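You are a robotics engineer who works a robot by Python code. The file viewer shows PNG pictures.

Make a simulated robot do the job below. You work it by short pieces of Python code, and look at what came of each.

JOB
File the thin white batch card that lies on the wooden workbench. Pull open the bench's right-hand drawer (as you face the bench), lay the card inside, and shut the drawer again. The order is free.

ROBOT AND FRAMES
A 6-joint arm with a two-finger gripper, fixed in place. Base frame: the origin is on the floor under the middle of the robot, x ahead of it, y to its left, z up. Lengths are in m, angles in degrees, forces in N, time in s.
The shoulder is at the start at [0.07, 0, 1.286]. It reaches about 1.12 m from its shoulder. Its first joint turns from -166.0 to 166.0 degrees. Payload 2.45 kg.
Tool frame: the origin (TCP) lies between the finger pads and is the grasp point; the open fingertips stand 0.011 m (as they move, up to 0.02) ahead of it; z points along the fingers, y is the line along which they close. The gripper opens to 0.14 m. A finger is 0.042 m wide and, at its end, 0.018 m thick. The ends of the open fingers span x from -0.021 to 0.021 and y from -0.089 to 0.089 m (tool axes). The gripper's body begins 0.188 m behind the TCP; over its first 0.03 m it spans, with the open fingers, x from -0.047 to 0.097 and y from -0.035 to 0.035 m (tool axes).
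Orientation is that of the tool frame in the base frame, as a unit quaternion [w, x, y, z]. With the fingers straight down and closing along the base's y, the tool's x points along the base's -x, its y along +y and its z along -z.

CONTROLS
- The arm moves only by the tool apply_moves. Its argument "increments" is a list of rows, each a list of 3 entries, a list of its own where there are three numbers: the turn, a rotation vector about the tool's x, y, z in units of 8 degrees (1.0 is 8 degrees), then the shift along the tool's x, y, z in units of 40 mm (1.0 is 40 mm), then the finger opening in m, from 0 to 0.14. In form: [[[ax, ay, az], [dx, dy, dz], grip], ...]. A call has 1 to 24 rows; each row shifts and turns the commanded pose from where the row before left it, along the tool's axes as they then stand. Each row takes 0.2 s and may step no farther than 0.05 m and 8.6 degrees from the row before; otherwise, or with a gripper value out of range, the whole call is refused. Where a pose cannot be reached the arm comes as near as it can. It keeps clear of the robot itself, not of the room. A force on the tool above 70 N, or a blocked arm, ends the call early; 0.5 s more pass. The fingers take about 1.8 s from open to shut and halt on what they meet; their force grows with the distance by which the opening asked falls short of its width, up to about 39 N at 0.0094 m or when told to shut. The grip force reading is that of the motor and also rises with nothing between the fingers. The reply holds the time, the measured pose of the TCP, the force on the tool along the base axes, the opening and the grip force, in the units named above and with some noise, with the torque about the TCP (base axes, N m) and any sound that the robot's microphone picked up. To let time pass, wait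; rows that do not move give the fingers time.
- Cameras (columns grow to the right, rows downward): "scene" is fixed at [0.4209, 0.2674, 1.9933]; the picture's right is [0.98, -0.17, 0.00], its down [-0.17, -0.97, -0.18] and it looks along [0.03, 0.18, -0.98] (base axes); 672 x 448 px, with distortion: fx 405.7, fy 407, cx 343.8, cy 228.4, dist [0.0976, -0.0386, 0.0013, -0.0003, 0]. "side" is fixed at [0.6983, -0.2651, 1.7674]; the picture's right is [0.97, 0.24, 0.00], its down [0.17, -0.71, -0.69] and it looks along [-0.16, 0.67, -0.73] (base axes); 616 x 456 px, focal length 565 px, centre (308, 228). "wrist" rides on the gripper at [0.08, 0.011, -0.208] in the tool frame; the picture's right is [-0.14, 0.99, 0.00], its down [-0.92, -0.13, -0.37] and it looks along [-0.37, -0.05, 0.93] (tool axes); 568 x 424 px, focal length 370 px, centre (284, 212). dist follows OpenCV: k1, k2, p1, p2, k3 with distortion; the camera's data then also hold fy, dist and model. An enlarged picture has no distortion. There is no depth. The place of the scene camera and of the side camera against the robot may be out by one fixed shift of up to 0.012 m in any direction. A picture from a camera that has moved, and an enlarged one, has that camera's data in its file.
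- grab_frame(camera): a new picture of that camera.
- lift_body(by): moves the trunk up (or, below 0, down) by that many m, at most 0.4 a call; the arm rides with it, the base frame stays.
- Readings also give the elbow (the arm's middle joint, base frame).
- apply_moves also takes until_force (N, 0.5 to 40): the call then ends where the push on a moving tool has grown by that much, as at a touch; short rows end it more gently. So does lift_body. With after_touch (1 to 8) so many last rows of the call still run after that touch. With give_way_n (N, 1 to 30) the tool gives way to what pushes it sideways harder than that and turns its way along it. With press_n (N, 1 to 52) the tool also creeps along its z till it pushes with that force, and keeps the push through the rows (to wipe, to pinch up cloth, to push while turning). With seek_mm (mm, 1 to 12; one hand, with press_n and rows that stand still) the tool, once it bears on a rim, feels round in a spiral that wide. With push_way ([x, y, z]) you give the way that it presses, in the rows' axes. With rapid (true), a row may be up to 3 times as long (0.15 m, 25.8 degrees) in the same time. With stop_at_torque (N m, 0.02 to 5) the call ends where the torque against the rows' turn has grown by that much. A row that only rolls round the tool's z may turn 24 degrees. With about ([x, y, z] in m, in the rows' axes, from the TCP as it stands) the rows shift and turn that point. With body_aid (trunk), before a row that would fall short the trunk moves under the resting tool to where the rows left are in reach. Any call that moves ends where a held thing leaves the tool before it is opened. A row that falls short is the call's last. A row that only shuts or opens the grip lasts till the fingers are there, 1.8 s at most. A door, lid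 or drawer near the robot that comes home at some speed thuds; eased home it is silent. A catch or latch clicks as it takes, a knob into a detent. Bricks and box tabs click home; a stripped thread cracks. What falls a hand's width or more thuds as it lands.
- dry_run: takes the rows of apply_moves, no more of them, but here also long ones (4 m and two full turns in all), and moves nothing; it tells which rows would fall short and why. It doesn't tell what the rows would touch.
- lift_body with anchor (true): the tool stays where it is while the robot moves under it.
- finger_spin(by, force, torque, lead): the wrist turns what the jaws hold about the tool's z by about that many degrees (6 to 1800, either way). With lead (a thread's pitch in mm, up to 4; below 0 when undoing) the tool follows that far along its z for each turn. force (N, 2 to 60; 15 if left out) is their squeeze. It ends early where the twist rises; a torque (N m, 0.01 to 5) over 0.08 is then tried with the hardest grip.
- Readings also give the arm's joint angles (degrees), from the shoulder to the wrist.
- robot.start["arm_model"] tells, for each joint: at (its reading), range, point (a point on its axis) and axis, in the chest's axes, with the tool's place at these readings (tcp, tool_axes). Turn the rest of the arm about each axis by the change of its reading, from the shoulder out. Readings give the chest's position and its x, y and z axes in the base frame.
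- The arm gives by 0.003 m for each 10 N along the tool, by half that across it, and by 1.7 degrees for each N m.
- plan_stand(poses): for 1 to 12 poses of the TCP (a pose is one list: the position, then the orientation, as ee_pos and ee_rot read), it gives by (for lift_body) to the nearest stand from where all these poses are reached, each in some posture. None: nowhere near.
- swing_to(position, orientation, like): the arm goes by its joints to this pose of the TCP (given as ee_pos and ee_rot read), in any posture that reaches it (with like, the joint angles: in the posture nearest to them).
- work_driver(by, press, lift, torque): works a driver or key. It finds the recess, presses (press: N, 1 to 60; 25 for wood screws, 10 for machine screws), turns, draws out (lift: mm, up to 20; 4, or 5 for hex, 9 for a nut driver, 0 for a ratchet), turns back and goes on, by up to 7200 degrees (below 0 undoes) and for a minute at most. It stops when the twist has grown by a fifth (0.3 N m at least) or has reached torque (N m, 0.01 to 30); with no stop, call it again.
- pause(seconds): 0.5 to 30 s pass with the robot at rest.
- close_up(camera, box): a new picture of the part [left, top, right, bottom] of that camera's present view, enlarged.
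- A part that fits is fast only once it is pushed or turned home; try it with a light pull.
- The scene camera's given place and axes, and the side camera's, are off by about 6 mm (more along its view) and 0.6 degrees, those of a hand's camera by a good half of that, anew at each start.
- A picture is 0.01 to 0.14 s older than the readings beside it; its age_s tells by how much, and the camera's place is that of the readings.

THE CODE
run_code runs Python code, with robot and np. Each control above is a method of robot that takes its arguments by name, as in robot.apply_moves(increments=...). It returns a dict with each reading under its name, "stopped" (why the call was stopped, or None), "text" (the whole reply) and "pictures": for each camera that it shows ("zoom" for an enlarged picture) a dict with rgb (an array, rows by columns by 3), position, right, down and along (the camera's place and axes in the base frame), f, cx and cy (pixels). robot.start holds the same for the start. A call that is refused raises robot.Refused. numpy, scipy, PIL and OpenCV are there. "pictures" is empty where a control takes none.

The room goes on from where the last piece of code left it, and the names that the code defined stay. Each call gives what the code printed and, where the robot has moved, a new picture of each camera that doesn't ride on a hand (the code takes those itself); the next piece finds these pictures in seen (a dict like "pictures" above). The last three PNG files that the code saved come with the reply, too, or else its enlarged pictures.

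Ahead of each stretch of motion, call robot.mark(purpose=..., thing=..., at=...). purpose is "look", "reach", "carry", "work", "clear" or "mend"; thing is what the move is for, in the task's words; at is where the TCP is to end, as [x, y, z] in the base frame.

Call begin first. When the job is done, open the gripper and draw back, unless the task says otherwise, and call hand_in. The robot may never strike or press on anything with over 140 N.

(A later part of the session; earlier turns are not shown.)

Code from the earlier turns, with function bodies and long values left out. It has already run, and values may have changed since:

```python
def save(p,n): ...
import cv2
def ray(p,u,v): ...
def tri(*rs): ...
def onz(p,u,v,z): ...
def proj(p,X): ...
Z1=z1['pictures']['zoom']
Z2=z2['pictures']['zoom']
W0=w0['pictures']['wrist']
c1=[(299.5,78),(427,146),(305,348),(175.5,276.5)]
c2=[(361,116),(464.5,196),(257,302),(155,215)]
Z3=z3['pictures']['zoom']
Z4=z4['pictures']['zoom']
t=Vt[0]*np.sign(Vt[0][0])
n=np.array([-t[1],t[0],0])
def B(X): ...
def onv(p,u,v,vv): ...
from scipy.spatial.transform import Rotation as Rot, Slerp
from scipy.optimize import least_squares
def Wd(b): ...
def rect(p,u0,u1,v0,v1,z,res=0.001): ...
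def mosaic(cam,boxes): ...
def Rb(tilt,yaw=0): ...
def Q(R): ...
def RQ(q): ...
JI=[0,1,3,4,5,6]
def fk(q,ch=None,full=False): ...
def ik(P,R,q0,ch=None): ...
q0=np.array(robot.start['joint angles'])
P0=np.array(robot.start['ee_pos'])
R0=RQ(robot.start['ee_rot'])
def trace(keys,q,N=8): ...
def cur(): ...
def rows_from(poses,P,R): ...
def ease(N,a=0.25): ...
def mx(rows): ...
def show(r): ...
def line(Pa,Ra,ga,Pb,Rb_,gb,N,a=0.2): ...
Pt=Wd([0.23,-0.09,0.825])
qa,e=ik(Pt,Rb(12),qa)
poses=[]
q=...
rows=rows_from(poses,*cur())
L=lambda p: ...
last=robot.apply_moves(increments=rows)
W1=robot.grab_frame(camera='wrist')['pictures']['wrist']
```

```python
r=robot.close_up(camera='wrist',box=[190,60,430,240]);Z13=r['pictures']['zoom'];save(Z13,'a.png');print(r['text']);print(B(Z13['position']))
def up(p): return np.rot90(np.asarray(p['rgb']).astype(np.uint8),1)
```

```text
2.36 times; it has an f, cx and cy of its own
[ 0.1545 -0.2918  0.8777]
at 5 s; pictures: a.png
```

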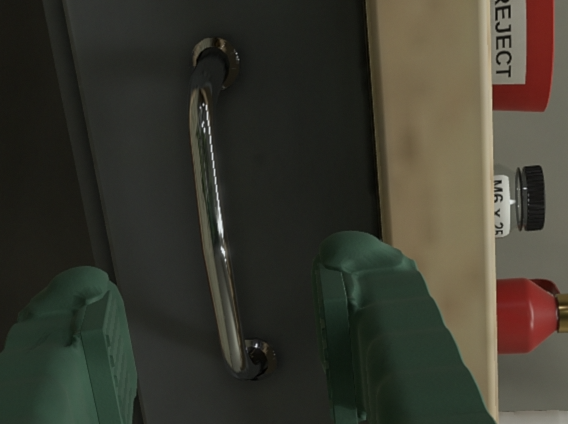

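```python
for rr in [(ray(Z13,217,250),ray(Z3,305,219)),(ray(Z13,217,250),ray(Z4,257,241))]:
    X,e=tri(*rr);print(B(X),e)
for vv in (0.0,0.01,0.02): print('mid',B(onv(Z13,217,250,vv)))
for vv in (0.045,0.055,0.065): print('feet',B(onv(Z13,216,62,vv)),B(onv(Z13,256,359,vv)), 'front bottom',B(onv(Z13,66,0,vv)),B(onv(Z13,143,420,vv)))
print('top',B(onv(Z13,491,0,0)),B(onv(Z13,497,400,0)),'under',B(onv(Z13,366,0,0)),B(onv(Z13,382,230,0)))
Z14=robot.close_up(camera='scene',box=[410,200,530,280])['pictures']['zoom'];save(Z14,'a.png')
Z15=robot.close_up(camera='side',box=[390,290,510,380])['pictures']['zoom'];save(Z15,'b.png')
P,R=cur()
for loc in ([0.015,0.034,0.019],[-0.015,0.034,0.019],[0,0.034,0.019],[0,0.043,0.012]):
    print(loc,proj(Z14,P+R.apply(loc)),proj(Z15,P+R.apply(loc)))
```

```text
[0.2321 0.0108 0.8006] [0.0023792782530023134, 0.00237927825300237]
[0.2327 0.0165 0.8015] [0.0038853183682998767, 0.0038853183682999175]
mid [ 0.2317 -0.      0.8034]
mid [0.2344 0.01   0.8008]
mid [0.237  0.02   0.7983]
feet [0.1714 0.045  0.802 ] [0.2925 0.045  0.802 ] front bottom [0.1421 0.045  0.7476] [0.3196 0.045  0.7463]
feet [0.1719 0.055  0.7997] [0.2966 0.055  0.7998] front bottom [0.1417 0.055  0.7437] [0.3245 0.055  0.7424]
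feet [0.1724 0.065  0.7975] [0.3007 0.065  0.7975] front bottom [0.1414 0.065  0.7399] [0.3294 0.065  0.7385]
top [0.1622 0.     0.898 ] [0.2944 0.     0.8968] under [0.1571 0.     0.8614] [ 0.2295 -0.      0.8612]
[0.015, 0.034, 0.019] [294.1664 251.9577] [197.2789 187.424 ]
[-0.015, 0.034, 0.019] [344.868 286.305] [249.0118 246.4776]
[0, 0.034, 0.019] [319.4818 269.1074] [222.9311 216.7062]
[0, 0.043, 0.012] [320.1639 274.432 ] [216.8007 207.3531]
at 5 s; pictures: a.png, b.png
```

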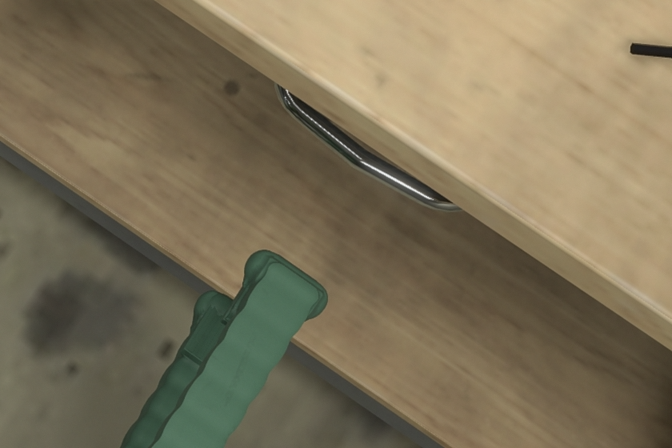

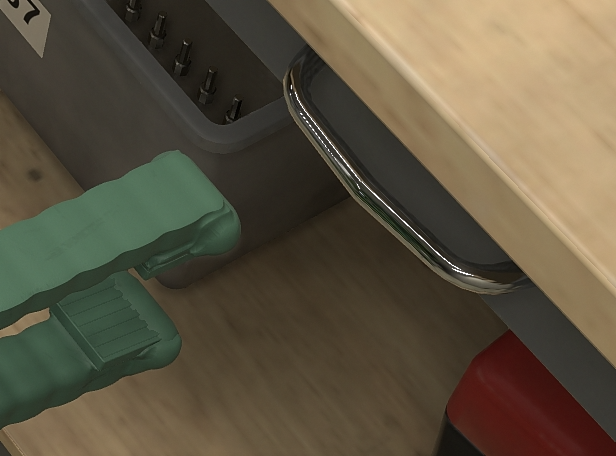

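```python
def go(poses,**kw):
    global last
    rows=rows_from(poses,*cur())
    last=robot.apply_moves(increments=rows,**kw);show(last)
    for l in last['text'].split('\n'):
        if not l.startswith(('time_s','ee_','contact_f','ft_t','gripper_w','grasp_f','joint','elbow','trunk','chest')): print('>>',l)
    return last
PH=Wd([0.236,0.019,0.799])
robot.mark(purpose='reach',thing='right-hand drawer handle',at=L(PH))
P,R=cur()
go(line(P,R,0.05,PH,Rb(12),0.04,8,0.35)+[(PH,Rb(12),0.0)])
save(robot.close_up(camera='wrist',box=[170,90,410,330])['pictures']['zoom'],'a.png')
save(robot.close_up(camera='side',box=[400,280,520,370])['pictures']['zoom'],'b.png')
```

```text
B [0.2344 0.0207 0.7983] tilt 11.7 yaw -0.0 roll 0.1 F(u,v,z) [-0.6 -1.3  5.7] T [0.14, 0.12, 0.07] w 0.0081 gf 38.9 stop None q [-20.2, 95.8, 0.0, 62.2, -28.3, -58.4, 100.6] chest [0.0395, -0.0004, 1.2863]
at 8 s; pictures: scene, side, a.png, b.png
```

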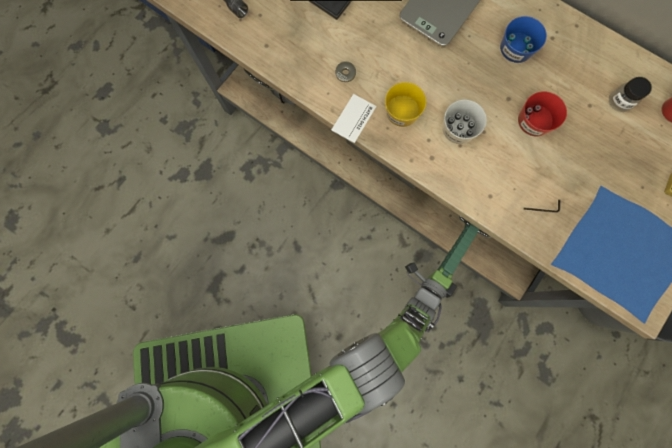

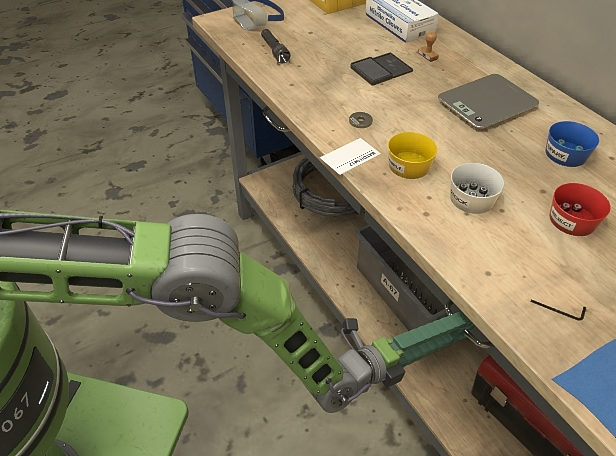

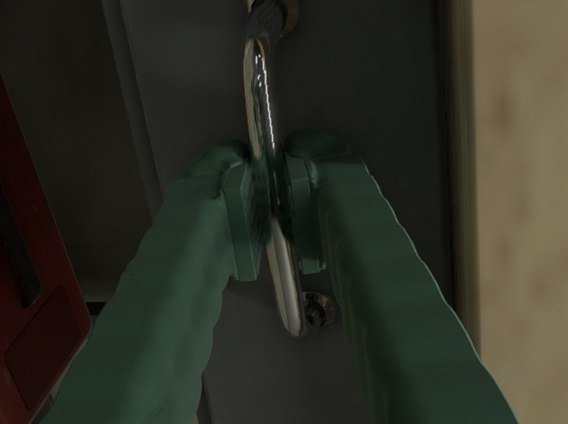

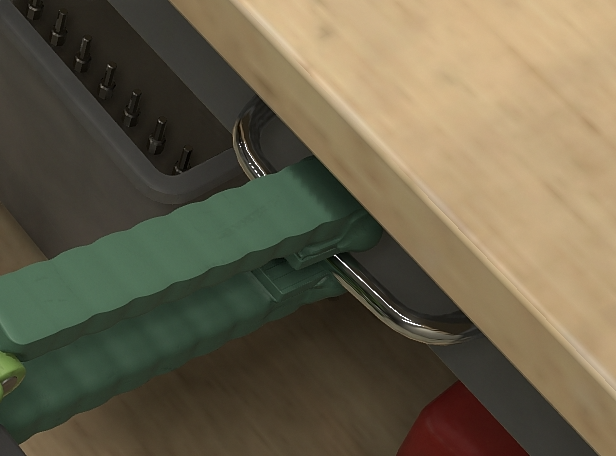

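```python
Pshut,Rshut=cur()
Pop=Pshut-n*0.27+np.array([0,0,0.001])
robot.mark(purpose='work',thing='right-hand drawer',at=L(Pop))
w=np.array([2,5,9,13,16,18,18,18,18,18,18,17,16,14,12,11,10,9,8,7,6,4,3,2.]);ss=np.cumsum(w)/w.sum()
go([(Pshut+(Pop-Pshut)*s,Rshut,0.0) for s in ss],give_way_n=8)
save(robot.grab_frame(camera='wrist')['pictures']['wrist'],'a.png')
Z16=robot.close_up(camera='scene',box=[290,130,590,360])['pictures']['zoom'];save(Z16,'b.png')
Z17=robot.close_up(camera='side',box=[230,190,590,456])['pictures']['zoom'];save(Z17,'c.png')
```

```text
B [ 0.2374 -0.2473  0.7985] tilt 11.9 yaw -0.3 roll 0.3 F(u,v,z) [ 2.4  5.9 -1.6] T [0.08, 0.1, -0.46] w 0.0081 gf 39.0 stop None q [-2.3, 89.8, 0.0, 103.8, -41.0, -88.4, 81.1] chest [0.0404, 0.0, 1.2862]
at 13 s; pictures: scene, side, a.png, b.png, c.png
```

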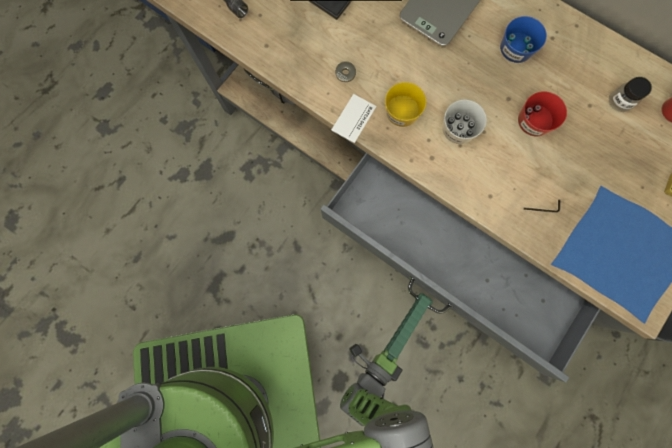

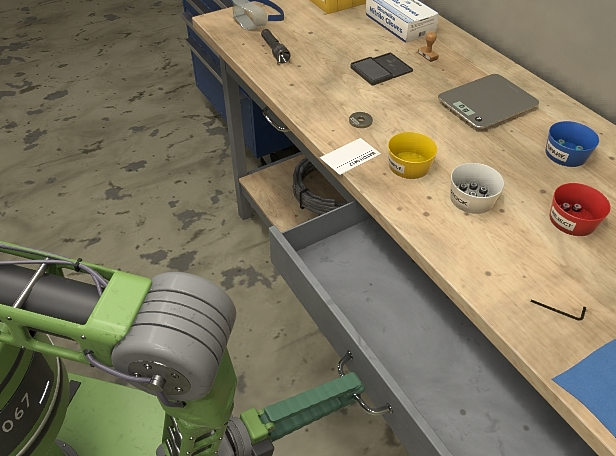

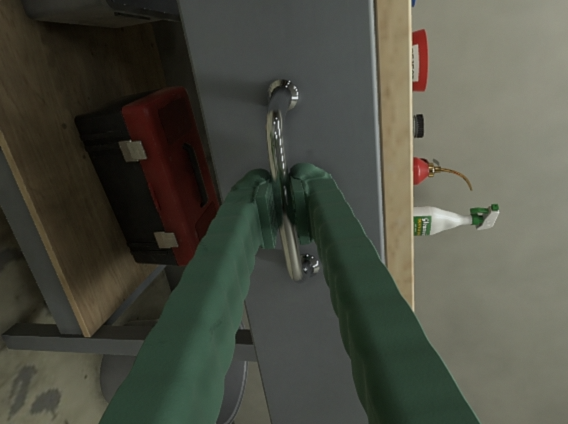

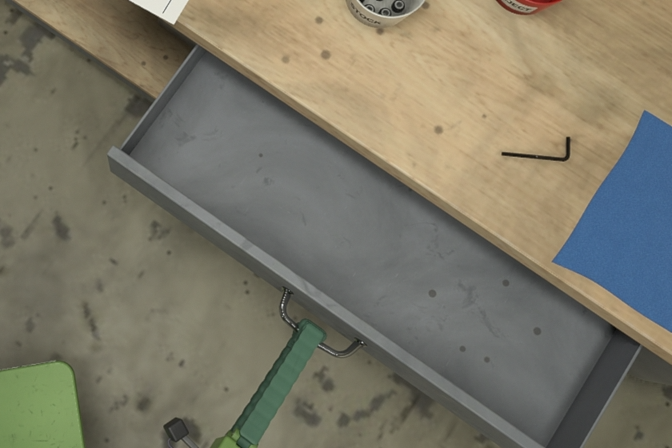

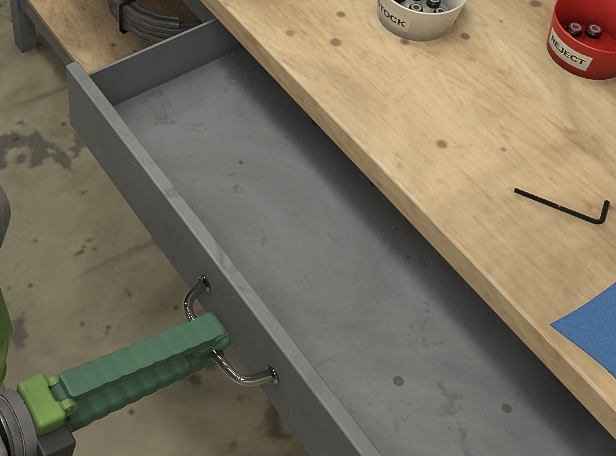

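```python
for nm,a,b in [('spot',(432.5,293.5),(398.5,381)),('spot',(506,283),(506.5,408.5)),('spot',(260.5,155),(241,162)),('front top L outer',(107.5,154),(66.5,66)),('front top L inner',(113.5,146),(78,62.5)),('footL',(287,290),(205,283)),('footR',(362,342),(276,374)),('knot',(438.5,129.5),(442,143.5)),('knot',(325.5,54.5),(336,42.5))]:
    X,e=tri(ray(Z16,*a),ray(Z17,*b));print(nm,B(X),np.round(e,4))
Z18=robot.close_up(camera='side',box=[300,130,380,190])['pictures']['zoom'];save(Z18,'a.png')
Z19=robot.close_up(camera='scene',box=[310,105,385,155])['pictures']['zoom'];save(Z19,'b.png')
```

```text
spot [ 0.3548 -0.0781  0.7538] [0.0049 0.0049]
spot [0.4384 0.0007 0.7549] [0.0045 0.0045]
spot [ 0.0158 -0.0499  0.751 ] [0.0041 0.0041]
front top L outer [-0.1645 -0.2078  0.8576] [0.0033 0.0033]
front top L inner [-0.1646 -0.1918  0.8553] [0.0041 0.0041]
footL [ 0.1645 -0.21    0.7984] [0.0049 0.0049]
footR [ 0.2957 -0.2094  0.8043] [0.006 0.006]
knot [0.2029 0.0829 0.9053] [0.0036 0.0036]
knot [0.0125 0.0842 0.9031] [0.0031 0.0031]
at 13 s; pictures: a.png, b.png
```

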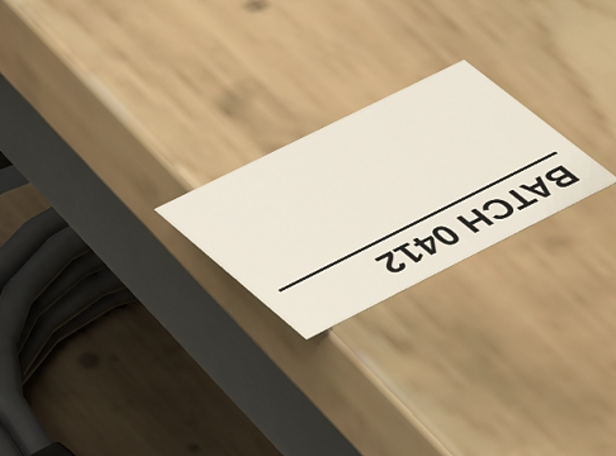

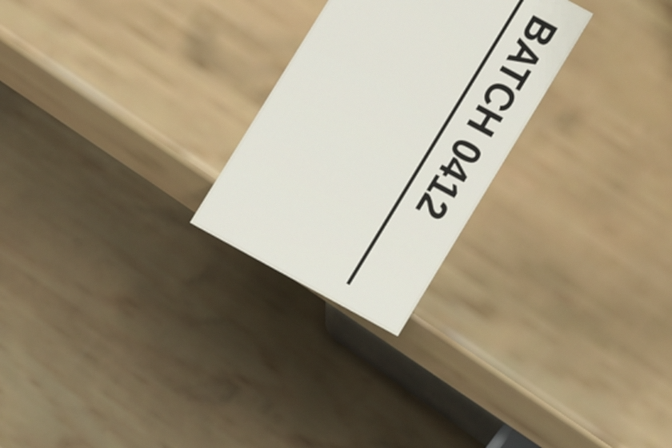

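```python
from scipy.interpolate import PchipInterpolator
def state():
    P,R=cur();z=R.as_matrix()[:,2]
    return np.r_[B(P),np.degrees(np.arcsin(-z[2])),np.degrees(np.arctan2(-z@t,z@n)),last['gripper_width']]
def spline(keys,N,a=0.2):
    K=np.array(keys,float);d=np.r_[0,np.cumsum(np.sqrt((np.diff(K[:,:3],axis=0)**2).sum(1)+(np.diff(K[:,3:5],axis=0)**2).sum(1)*0.004**2))]
    f=PchipInterpolator(d/d[-1],K)
    return [(Wd(k[:3]),Rb(k[3],k[4]),float(np.clip(k[5],0,0.14))) for k in f(ease(N,a))]
def gpts(g):
    pts=[]
    for sg in (1,-1):
        for x in (-0.021,0.021):
            for z in (0.019,0,-0.02):
                pts+= [[x,sg*g/2,z],[x,sg*(g/2+0.019),z]]
            for s in np.linspace(0.15,1,10):
                yc=(g/2+0.013)*(1-s)+0.022*s
                pts+= [[x,sg*(yc-0.011),-0.188*s],[x,sg*(yc+0.011),-0.188*s]]
    for z in (-0.188,-0.22):
        for x in (-0.047,0,0.05,0.097):
            for y in (-0.035,0.035): pts.append([x,y,z])
    for z in (-0.22,-0.26,-0.3,-0.36):
        for a in np.linspace(0,2*np.pi,12): pts.append([0.08*np.cos(a),0.06*np.sin(a),z])
    return np.array(pts)
BOX={'top':([-1.09,0.0,0.861],[0.73,0.7,0.899]),'leftfront':([-0.98,0.055,0.742],[-0.17,0.075,0.857]),'front':([-0.162,-0.212,0.742],[0.635,-0.192,0.857]),'handle':([0.17,-0.26,0.793],[0.305,-0.21,0.806]),'lside':([-0.15,-0.2,0.745],[-0.135,0.1,0.845]),'floor':([-0.15,-0.2,0.74],[0.62,0.2,0.752])}
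def clear(poses,extra=None,verbose=True):
    q=np.array(last['joint angles'])
    for P,R,g in poses:
        G=gpts(g) if extra is None else np.vstack([gpts(g),extra])
        X=np.array([B(x) for x in P+R.apply(G)])
        ds={k:np.linalg.norm(np.maximum(0,np.maximum(np.array(lo)-X,X-np.array(hi))),axis=1).min() for k,(lo,hi) in BOX.items()}
        ks=sorted(ds,key=ds.get)[:2];q,e=ik(P,R,q)
        print(B(P),round(g,3),[(k,round(float(ds[k]),3)) for k in ks],np.round(q[JI]))
s0=state();s0[5]=0.04
poses=spline([s0,[0.235,-0.295,0.812,12,0,0.045],[0.19,-0.29,0.92,14,0,0.055],[0.0,-0.19,0.965,17,-2,0.07],[-0.19,-0.09,0.94,20,-5,0.08],[-0.227,-0.055,0.895,20,-5,0.08]],22,0.2)
clear(poses)
rows=rows_from([(*cur(),0.04)]+poses,*cur());print(mx(rows));print(robot.dry_run(increments=rows)['text'])
```

```text
[ 0.2374 -0.2529  0.7989] 0.04 [('handle', 0.009), ('front', 0.014)] [ -2.  90. 104. -42. -88.  81.]
[ 0.237  -0.2699  0.8013] 0.042 [('handle', 0.012), ('front', 0.031)] [  0.  90. 106. -44. -89.  79.]
[ 0.2358 -0.2916  0.808 ] 0.044 [('handle', 0.02), ('front', 0.052)] [  3.  89. 109. -46. -91.  77.]
[ 0.232  -0.2948  0.8244] 0.047 [('handle', 0.021), ('front', 0.056)] [  3.  87. 112. -46. -91.  76.]
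[ 0.2193 -0.2936  0.8653] 0.05 [('handle', 0.028), ('front', 0.064)] [  1.  81. 119. -44. -92.  76.]
[ 0.2011 -0.2915  0.9065] 0.053 [('handle', 0.057), ('front', 0.07)] [ -2.  75. 126. -41. -92.  76.]
[ 0.1808 -0.2879  0.9258] 0.056 [('front', 0.071), ('handle', 0.073)] [ -5.  72. 130. -38. -93.  76.]
[ 0.1538 -0.277   0.938 ] 0.059 [('front', 0.066), ('handle', 0.081)] [-11.  70. 132. -32. -94.  78.]
[ 0.121  -0.2598  0.9483] 0.062 [('front', 0.057), ('handle', 0.093)] [-18.  68. 134. -25. -95.  80.]
[ 0.0848 -0.2389  0.9565] 0.065 [('front', 0.05), ('handle', 0.115)] [-27.  66. 135. -16. -94.  84.]
[ 0.0475 -0.2168  0.9621] 0.067 [('front', 0.049), ('handle', 0.143)] [-35.  64. 134.  -8. -92.  88.]
[ 0.0115 -0.1962  0.9648] 0.069 [('front', 0.051), ('lside', 0.141)] [-42.  63. 132.  -0. -88.  90.]
[-0.0225 -0.1786  0.9646] 0.071 [('front', 0.052), ('lside', 0.11)] [-49.  62. 130.   6. -84.  91.]
[-0.0582 -0.1613  0.9628] 0.074 [('front', 0.054), ('lside', 0.081)] [-54.  62. 126.  12. -80.  92.]
[-0.0944 -0.1441  0.9594] 0.076 [('front', 0.056), ('lside', 0.058)] [-60.  62. 122.  18. -75.  91.]
[-0.1294 -0.1267  0.9545] 0.078 [('lside', 0.048), ('front', 0.055)] [-64.  62. 118.  24. -71.  90.]
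[-0.1616 -0.109   0.9481] 0.079 [('lside', 0.041), ('front', 0.057)] [-67.  63. 113.  28. -67.  88.]
[-0.1892 -0.0906  0.9403] 0.08 [('lside', 0.038), ('front', 0.06)] [-70.  65. 107.  32. -63.  86.]
[-0.2073 -0.0754  0.9259] 0.08 [('lside', 0.041), ('front', 0.063)] [-71.  68. 102.  33. -61.  84.]
[-0.2187 -0.0641  0.9092] 0.08 [('lside', 0.048), ('top', 0.052)] [-71.  71.  98.  35. -60.  83.]
[-0.225  -0.0573  0.8985] 0.08 [('top', 0.039), ('lside', 0.054)] [-72.  72.  95.  35. -60.  82.]
[-0.227 -0.055  0.895] 0.08 [('top', 0.035), ('lside', 0.056)] [-72.  73.  94.  35. -59.  82.]
(np.float64(0.9893235448598109), np.float64(0.04507993543422324))
every row is in reach
at 13 s; pictures: scene, side
```

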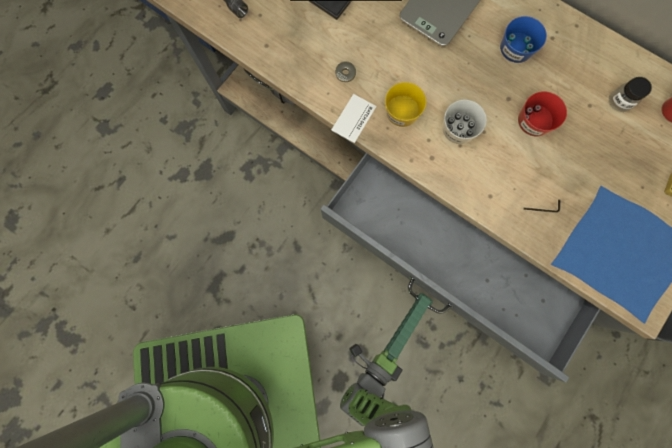

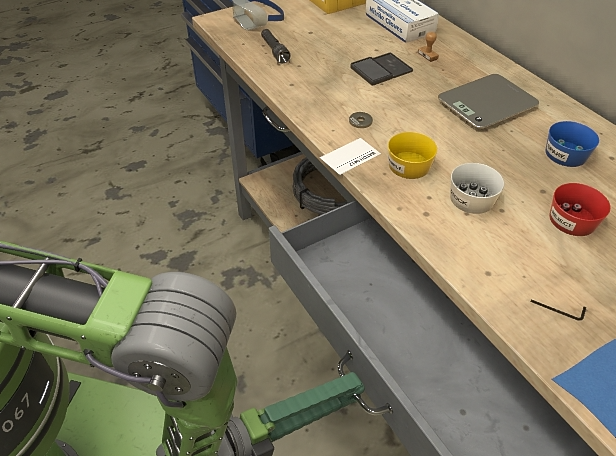

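```python
robot.mark(purpose='clear',thing='right-hand drawer handle',at=L(cur()[0]))
last=robot.apply_moves(increments=[[[0,0,0],[0,0,0],0.04]]);show(last)
Popen,Ropen=cur()
robot.mark(purpose='reach',thing='batch card',at=L(poses[-1][0]))
go(poses)
W2=robot.grab_frame(camera='wrist')['pictures']['wrist'];save(W2,'a.png')
Z20=robot.close_up(camera='side',box=[260,115,390,210])['pictures']['zoom'];save(Z20,'b.png')
Z21=robot.close_up(camera='scene',box=[285,85,420,175])['pictures']['zoom'];save(Z21,'c.png')
```

```text
B [ 0.2373 -0.2474  0.7984] tilt 11.7 yaw -0.4 roll 0.2 F(u,v,z) [0.3 0.3 0.5] T [0.04, -0.01, 0.01] w 0.0399 gf 0.1 stop None q [-2.3, 89.9, 0.0, 103.8, -40.9, -88.4, 81.2] chest [0.0399, -0.0002, 1.2862]
B [-0.2307 -0.0602  0.8937] tilt 20.5 yaw -4.9 roll -0.4 F(u,v,z) [ 0.3  0.  -0.1] T [0.03, -0.02, -0.03] w 0.0793 gf 0.1 stop None q [-72.1, 72.8, 0.0, 94.6, 35.7, -59.2, 81.8] chest [0.04, -0.0001, 1.2862]
at 20 s; pictures: scene, side, a.png, b.png, c.png
```

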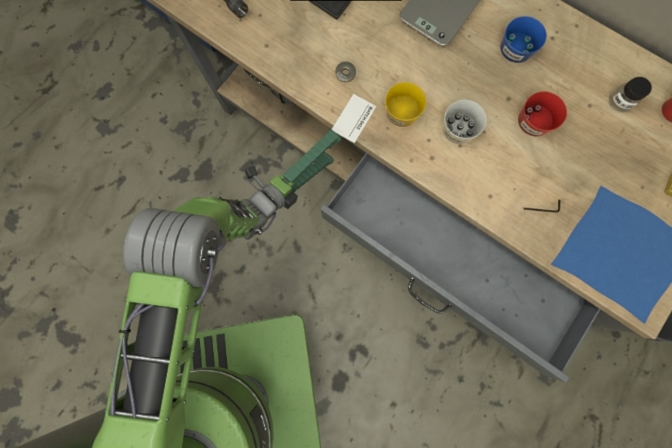

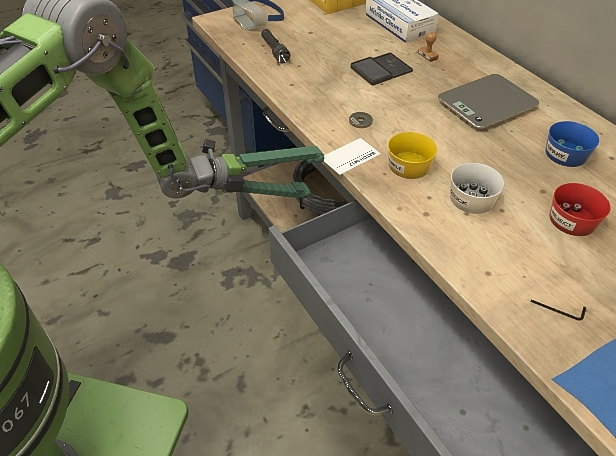

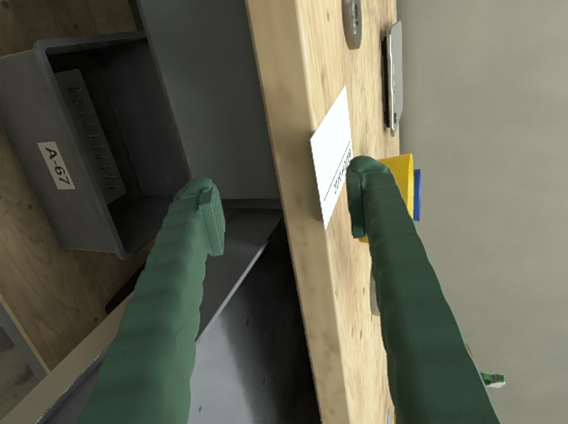

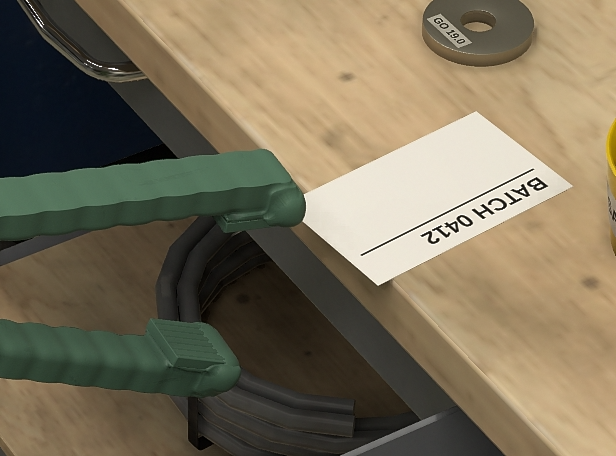

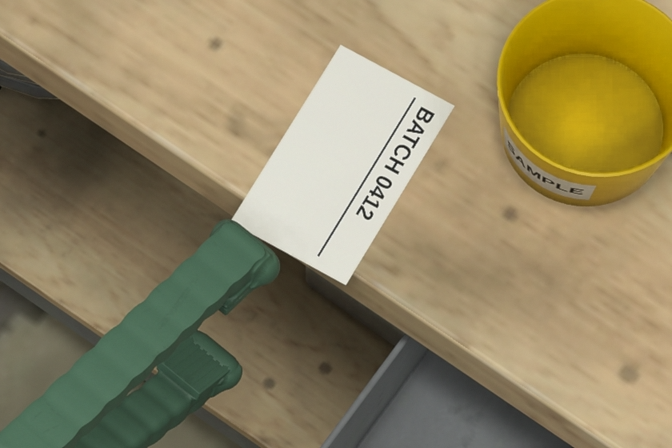

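```python
Z22=robot.close_up(camera='wrist',box=[170,70,420,260])['pictures']['zoom'];save(Z22,'a.png')
im=np.asarray(Z22['rgb']).astype(int);mk=(im.min(2)>225)&(abs(im[...,0]-im[...,2])<20)
cs,_=cv2.findContours(mk.astype(np.uint8),cv2.RETR_EXTERNAL,cv2.CHAIN_APPROX_NONE);c=max(cs,key=cv2.contourArea);print(cv2.approxPolyDP(cv2.convexHull(c),3,True)[:,0])
for i,uv in [(0,(345.5,85)),(2,(325.5,229)),(3,(310,139))]:
    X,e=tri(ray(W2,*uv),ray(Z1,*c1[i]),ray(Z2,*c2[i]));print(i,B(X),np.round(e,4),B(onz(W2,*uv,0.8995)))
P,R=cur()
for loc in ([0.019,0.049,0.011],[-0.019,0.049,0.011],[0,0.049,0.018],[-0.019,-0.049,0.011]):
    print(loc,proj(Z20,P+R.apply(loc)),proj(Z21,P+R.apply(loc)),proj(Z22,P+R.apply(loc)))
print(R.inv().apply(Z22['position']-P), R0.inv().apply(W0['position']-P0))
```

```text
Traceback (most recent call last):
  File "code19", line 4, in <module>
    cs,_=cv2.findContours(mk.astype(np.uint8),cv2.RETR_EXTERNAL,cv2.CHAIN_APPROX_NONE);c=max(cs,key=cv2.contourArea);print(cv2.approxPolyDP(cv2.convexHull(c),3,True)[:,0])
                                                                                         ~~~^^^^^^^^^^^^^^^^^^^^^^^^
ValueError: max() iterable argument is empty
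at 20 s; pictures: a.png
```

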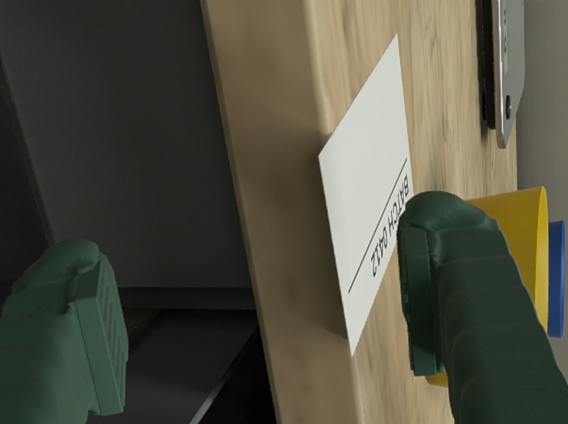

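```python
for i,uv in [(0,(397,33)),(2,(352.5,357)),(3,(318,155))]:
    X,e=tri(ray(Z22,*uv),ray(Z1,*c1[i]),ray(Z2,*c2[i]));print(i,B(X),np.round(e,4),B(onz(Z22,*uv,0.8995)),B(onz(Z22,*uv,0.901)))
P,R=cur()
for loc in ([0.019,0.049,0.011],[-0.019,0.049,0.011],[0,0.049,0.018],[-0.019,-0.049,0.011]):
    print(loc,proj(Z20,P+R.apply(loc)),proj(Z21,P+R.apply(loc)),proj(Z22,P+R.apply(loc)))
print(R.inv().apply(Z22['position']-P), R0.inv().apply(W0['position']-P0))
```

```text
0 [-0.2759  0.112   0.904 ] [0.005  0.0035 0.0032] [-0.2708  0.1184  0.8995] [-0.2719  0.1113  0.901 ]
2 [-0.1888 -0.0067  0.9038] [0.0037 0.0033 0.0038] [-0.1818 -0.0011  0.8995] [-0.1847 -0.0059  0.901 ]
3 [-0.2635 -0.0143  0.9045] [0.0053 0.004  0.0034] [-0.2576 -0.0097  0.8995] [-0.2589 -0.0143  0.901 ]
[0.019, 0.049, 0.011] [267.0094 188.64  ] [240.8725 240.0625] [428.5578 206.948 ]
[-0.019, 0.049, 0.011] [302.4886 233.7831] [293.1336 281.6346] [436.8668 335.2999]
[0, 0.049, 0.018] [296.6096 211.1444] [274.6696 254.1146] [428.004  265.3239]
[-0.019, -0.049, 0.011] [237.9596 395.3683] [256.517  384.3939] [101.9481 377.9566]
[ 0.0789  0.0105 -0.2077] [ 0.0783  0.0092 -0.2067]
at 20 s; pictures: none, as the robot has not moved
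```

```python
robot.mark(purpose='reach',thing='batch card',at=L(Wd([-0.227,0.018,0.866])))
s0=state();s0[5]=0.08
poses=spline([s0,[-0.228,-0.005,0.883,20,-5,0.08],[-0.227,0.017,0.874,20,-5,0.08]],7,0.35)
clear(poses)
go(poses)
P,R=cur()
go([(P+(Wd([-0.227,0.018,0.86])-P)*s,R,0.08) for s in np.linspace(0,1,13)[1:]],until_force=2.5)
save(robot.close_up(camera='wrist',box=[170,70,470,300])['pictures']['zoom'],'a.png')
save(robot.close_up(camera='side',box=[280,115,410,210])['pictures']['zoom'],'b.png')
```

```text
[-0.2305 -0.0566  0.8935] 0.08 [('top', 0.034), ('lside', 0.059)] [-72.  73.  94.  36. -59.  82.]
[-0.23   -0.046   0.8923] 0.08 [('top', 0.027), ('lside', 0.059)] [-71.  74.  92.  36. -58.  81.]
[-0.2292 -0.0289  0.8891] 0.08 [('top', 0.021), ('lside', 0.058)] [-71.  75.  89.  36. -56.  80.]
[-0.2283 -0.0123  0.885 ] 0.08 [('top', 0.017), ('lside', 0.057)] [-70.  76.  85.  35. -54.  79.]
[-0.2276  0.0041  0.8799] 0.08 [('top', 0.012), ('leftfront', 0.045)] [-69.  78.  82.  36. -53.  77.]
[-0.2271  0.0138  0.8755] 0.08 [('top', 0.008), ('leftfront', 0.035)] [-69.  79.  79.  36. -51.  77.]
[-0.227  0.017  0.874] 0.08 [('top', 0.006), ('leftfront', 0.032)] [-68.  79.  78.  36. -51.  76.]
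B [-0.2283  0.0191  0.871 ] tilt 19.9 yaw -4.7 roll -0.0 F(u,v,z) [-0.3  0.3  0.1] T [-0.01, 0.02, 0.01] w 0.0793 gf 0.1 stop None q [-68.3, 79.7, 0.0, 78.0, 35.2, -50.9, 76.5] chest [0.0398, -0.0003, 1.2862]
B [-0.2279  0.0179  0.8665] tilt 20.1 yaw -4.6 roll -0.0 F(u,v,z) [-0.3 -0.   1. ] T [0.03, -0.01, -0.02] w 0.0793 gf 0.6 stop stopped in row 10: the force on the tool changed by as much as was asked; the commanded pose now lies on the row's line, as far along as the tool got q [-68.4, 80.4, 0.0, 77.6, 35.0, -51.2, 76.7] chest [0.0398, -0.0003, 1.2862]
>> stopped in row 10: the force on the tool changed by as much as was asked; the commanded pose now lies on the row's line, as far along as the tool got
at 24 s; pictures: scene, side, a.png, b.png
```

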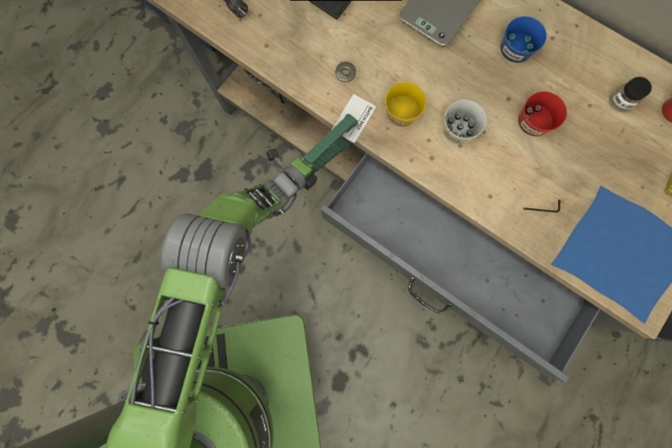

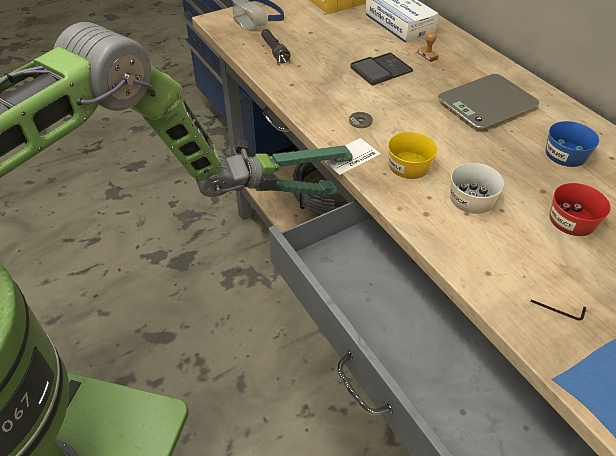

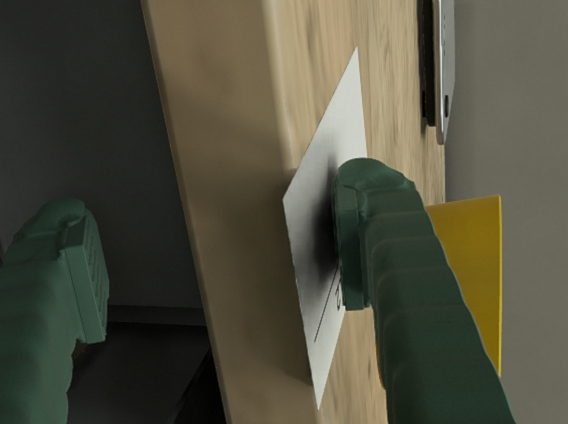

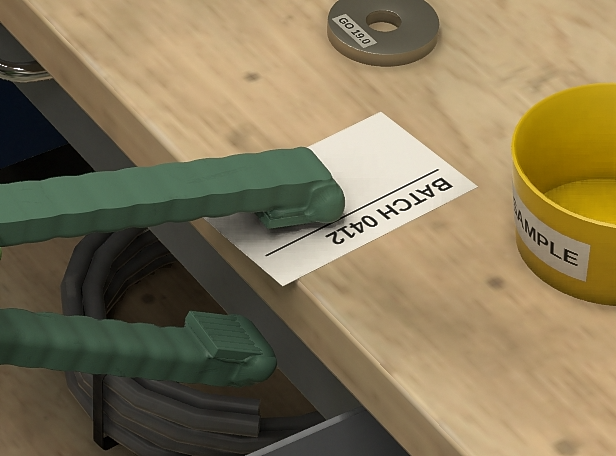

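```python
P,R=cur();Pe=P-n*0.028
robot.mark(purpose='work',thing='batch card',at=L(Pe))
go([(P,R,0.08)]*2+[(P+(Pe-P)*s,R,0.08) for s in ease(10,0.25)],press_n=4,push_way=L(R.inv().apply([0,0,-1])))
Z23=robot.close_up(camera='wrist',box=[170,70,470,300])['pictures']['zoom'];save(Z23,'a.png')
Z24=robot.close_up(camera='side',box=[280,115,410,210])['pictures']['zoom'];save(Z24,'b.png')
Z25=robot.close_up(camera='scene',box=[285,85,420,175])['pictures']['zoom'];save(Z25,'c.png')
```

```text
B [-0.228  -0.0109  0.8653] tilt 19.6 yaw -4.6 roll -0.1 F(u,v,z) [-0.6  1.6  3. ] T [0.0, 0.02, 0.01] w 0.0794 gf 1.4 stop None q [-69.5, 78.9, 0.0, 83.1, 34.4, -54.9, 79.3] chest [0.0398, -0.0004, 1.2862]
at 27 s; pictures: scene, side, a.png, b.png, c.png
```

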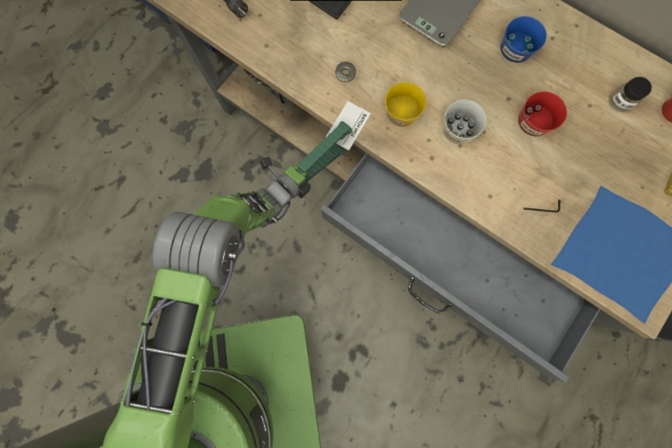

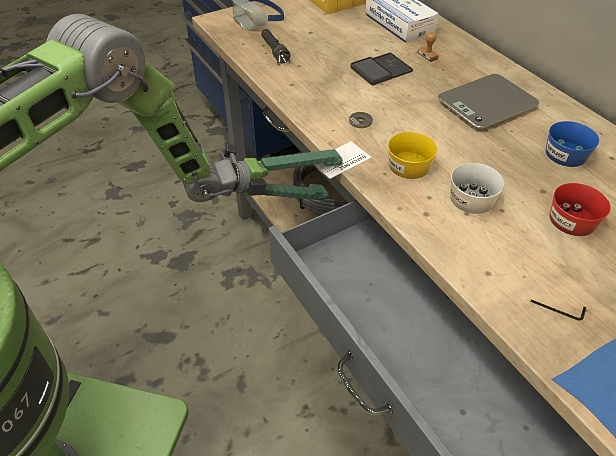

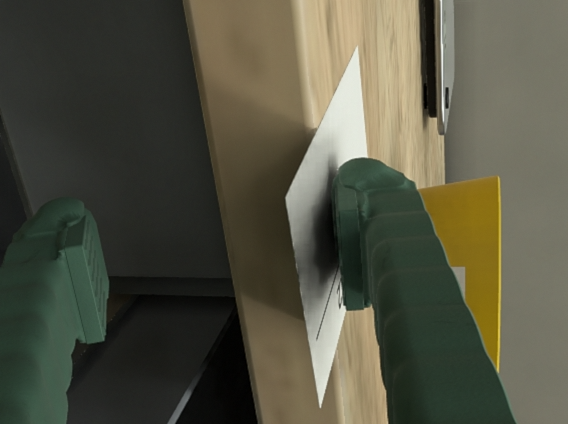

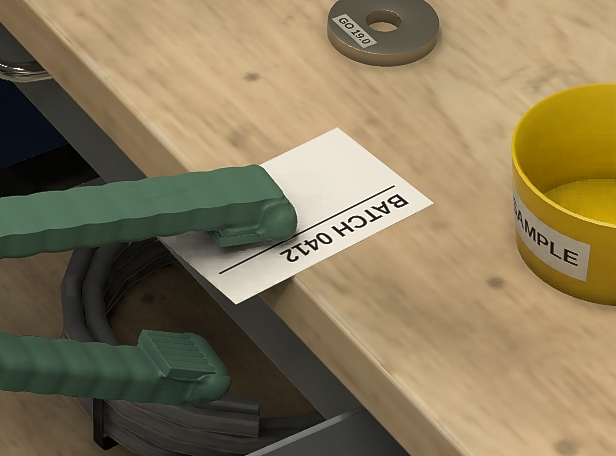

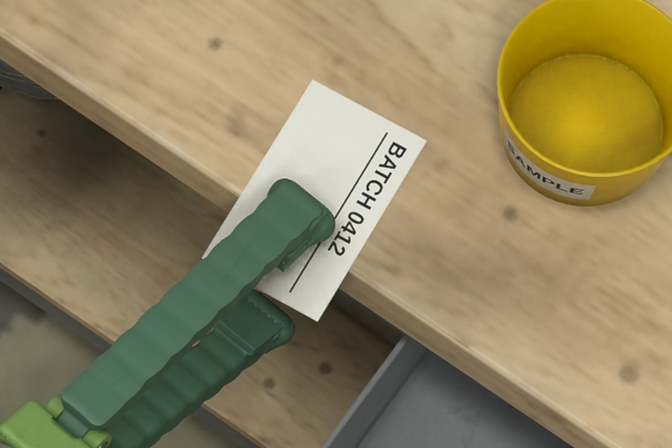

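```python
s0=state();s0[5]=0.08
PG=[-0.223,-0.027,0.9015]
poses=spline([s0,[-0.228,-0.013,0.876,18,-4.5,0.08],[-0.226,-0.027,0.892,9,-3,0.06],PG+[0,-2,0.03]],12,0.3)
clear(poses)
robot.mark(purpose='reach',thing='batch card',at=L(Wd(PG)))
go(poses+[poses[-1]])
Z26=robot.close_up(camera='wrist',box=[170,80,410,300])['pictures']['zoom'];save(Z26,'a.png')
Z27=robot.close_up(camera='side',box=[280,125,390,205])['pictures']['zoom'];save(Z27,'b.png')
Z28=robot.close_up(camera='scene',box=[285,85,420,175])['pictures']['zoom'];save(Z28,'c.png')
```

```text
[-0.228  -0.0111  0.8668] 0.08 [('top', 0.0), ('front', 0.052)] [-70.  79.  83.  34. -55.  79.]
[-0.228  -0.0118  0.871 ] 0.08 [('top', 0.004), ('front', 0.054)] [-70.  79.  84.  34. -56.  80.]
[-0.228  -0.0132  0.8765] 0.08 [('top', 0.01), ('front', 0.055)] [-70.  79.  84.  34. -57.  80.]
[-0.2278 -0.0169  0.8817] 0.078 [('top', 0.015), ('front', 0.054)] [-70.  79.  85.  33. -60.  81.]
[-0.2272 -0.0217  0.8859] 0.072 [('top', 0.018), ('front', 0.05)] [-70.  80.  86.  32. -64.  82.]
[-0.2265 -0.0258  0.8894] 0.065 [('top', 0.014), ('front', 0.045)] [-70.  81.  86.  31. -67.  83.]
[-0.2259 -0.027   0.8927] 0.059 [('top', 0.011), ('front', 0.04)] [-70.  82.  86.  30. -71.  84.]
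[-0.2251 -0.027   0.8958] 0.051 [('top', 0.01), ('front', 0.035)] [-70.  83.  85.  29. -73.  84.]
[-0.2242 -0.027   0.8985] 0.042 [('top', 0.008), ('front', 0.03)] [-70.  85.  84.  28. -76.  85.]
[-0.2236 -0.027   0.9003] 0.036 [('top', 0.008), ('front', 0.026)] [-70.  86.  83.  28. -78.  85.]
[-0.2231 -0.027   0.9012] 0.031 [('top', 0.007), ('front', 0.024)] [-69.  86.  82.  27. -79.  85.]
[-0.223  -0.027   0.9015] 0.03 [('top', 0.007), ('front', 0.023)] [-69.  87.  82.  27. -80.  85.]
B [-0.2227 -0.0263  0.9017] tilt 0.3 yaw -2.1 roll -0.0 F(u,v,z) [ 0.6  0.4 -0.1] T [-0.03, 0.0, 0.0] w 0.031 gf 0.0 stop None q [-69.4, 86.5, 0.0, 82.1, 27.4, -79.5, 84.8] chest [0.04, -0.0001, 1.2862]
at 29 s; pictures: scene, side, a.png, b.png, c.png
```

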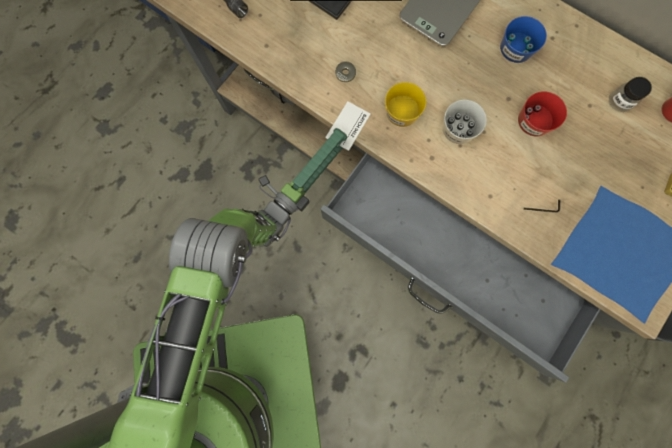

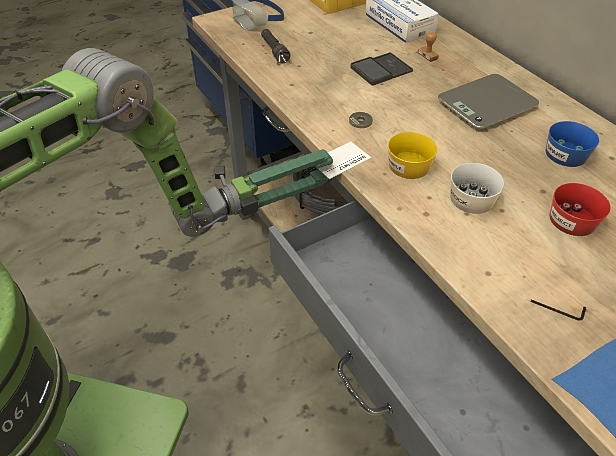

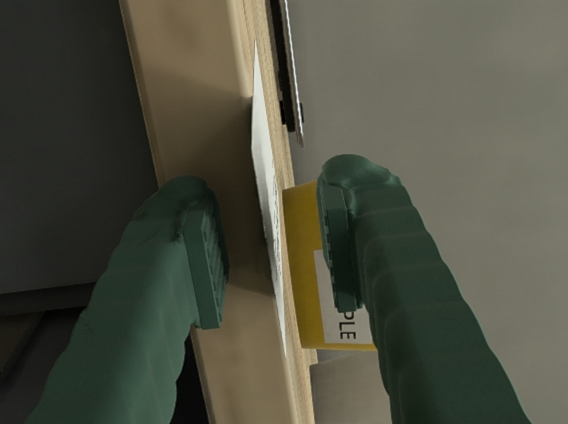

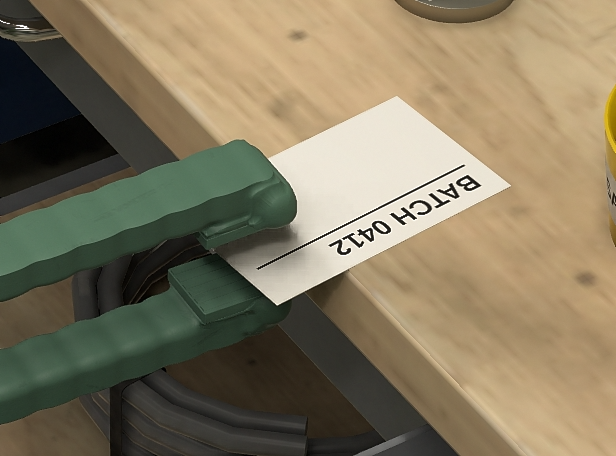

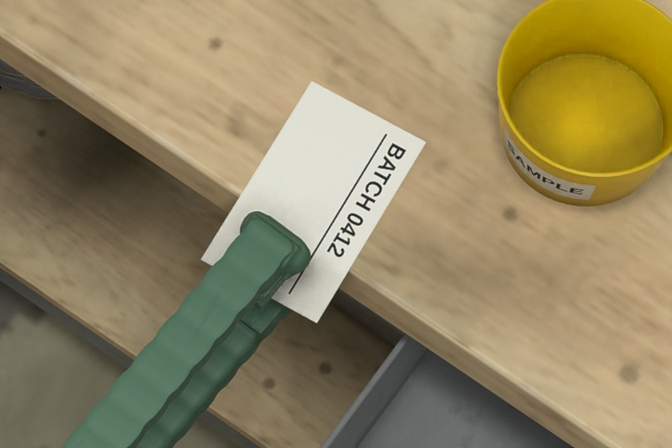

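```python
last=robot.apply_moves(increments=[[[0,0,0],[0,0,0],0.0]]);show(last)
Z29=robot.close_up(camera='wrist',box=[170,80,410,300])['pictures']['zoom'];save(Z29,'a.png')
Z30=robot.close_up(camera='side',box=[280,125,390,205])['pictures']['zoom'];save(Z30,'b.png')
Z31=robot.close_up(camera='scene',box=[285,85,420,175])['pictures']['zoom'];save(Z31,'c.png')
```

```text
B [-0.2226 -0.0264  0.9018] tilt 0.3 yaw -2.1 roll -0.0 F(u,v,z) [ 0.1 -0.2 -0.7] T [0.02, 0.04, 0.02] w 0.0004 gf 33.7 stop None q [-69.4, 86.5, 0.0, 82.1, 27.4, -79.5, 84.8] chest [0.0399, -0.0002, 1.2862]
at 31 s; pictures: scene, side, a.png, b.png, c.png
```

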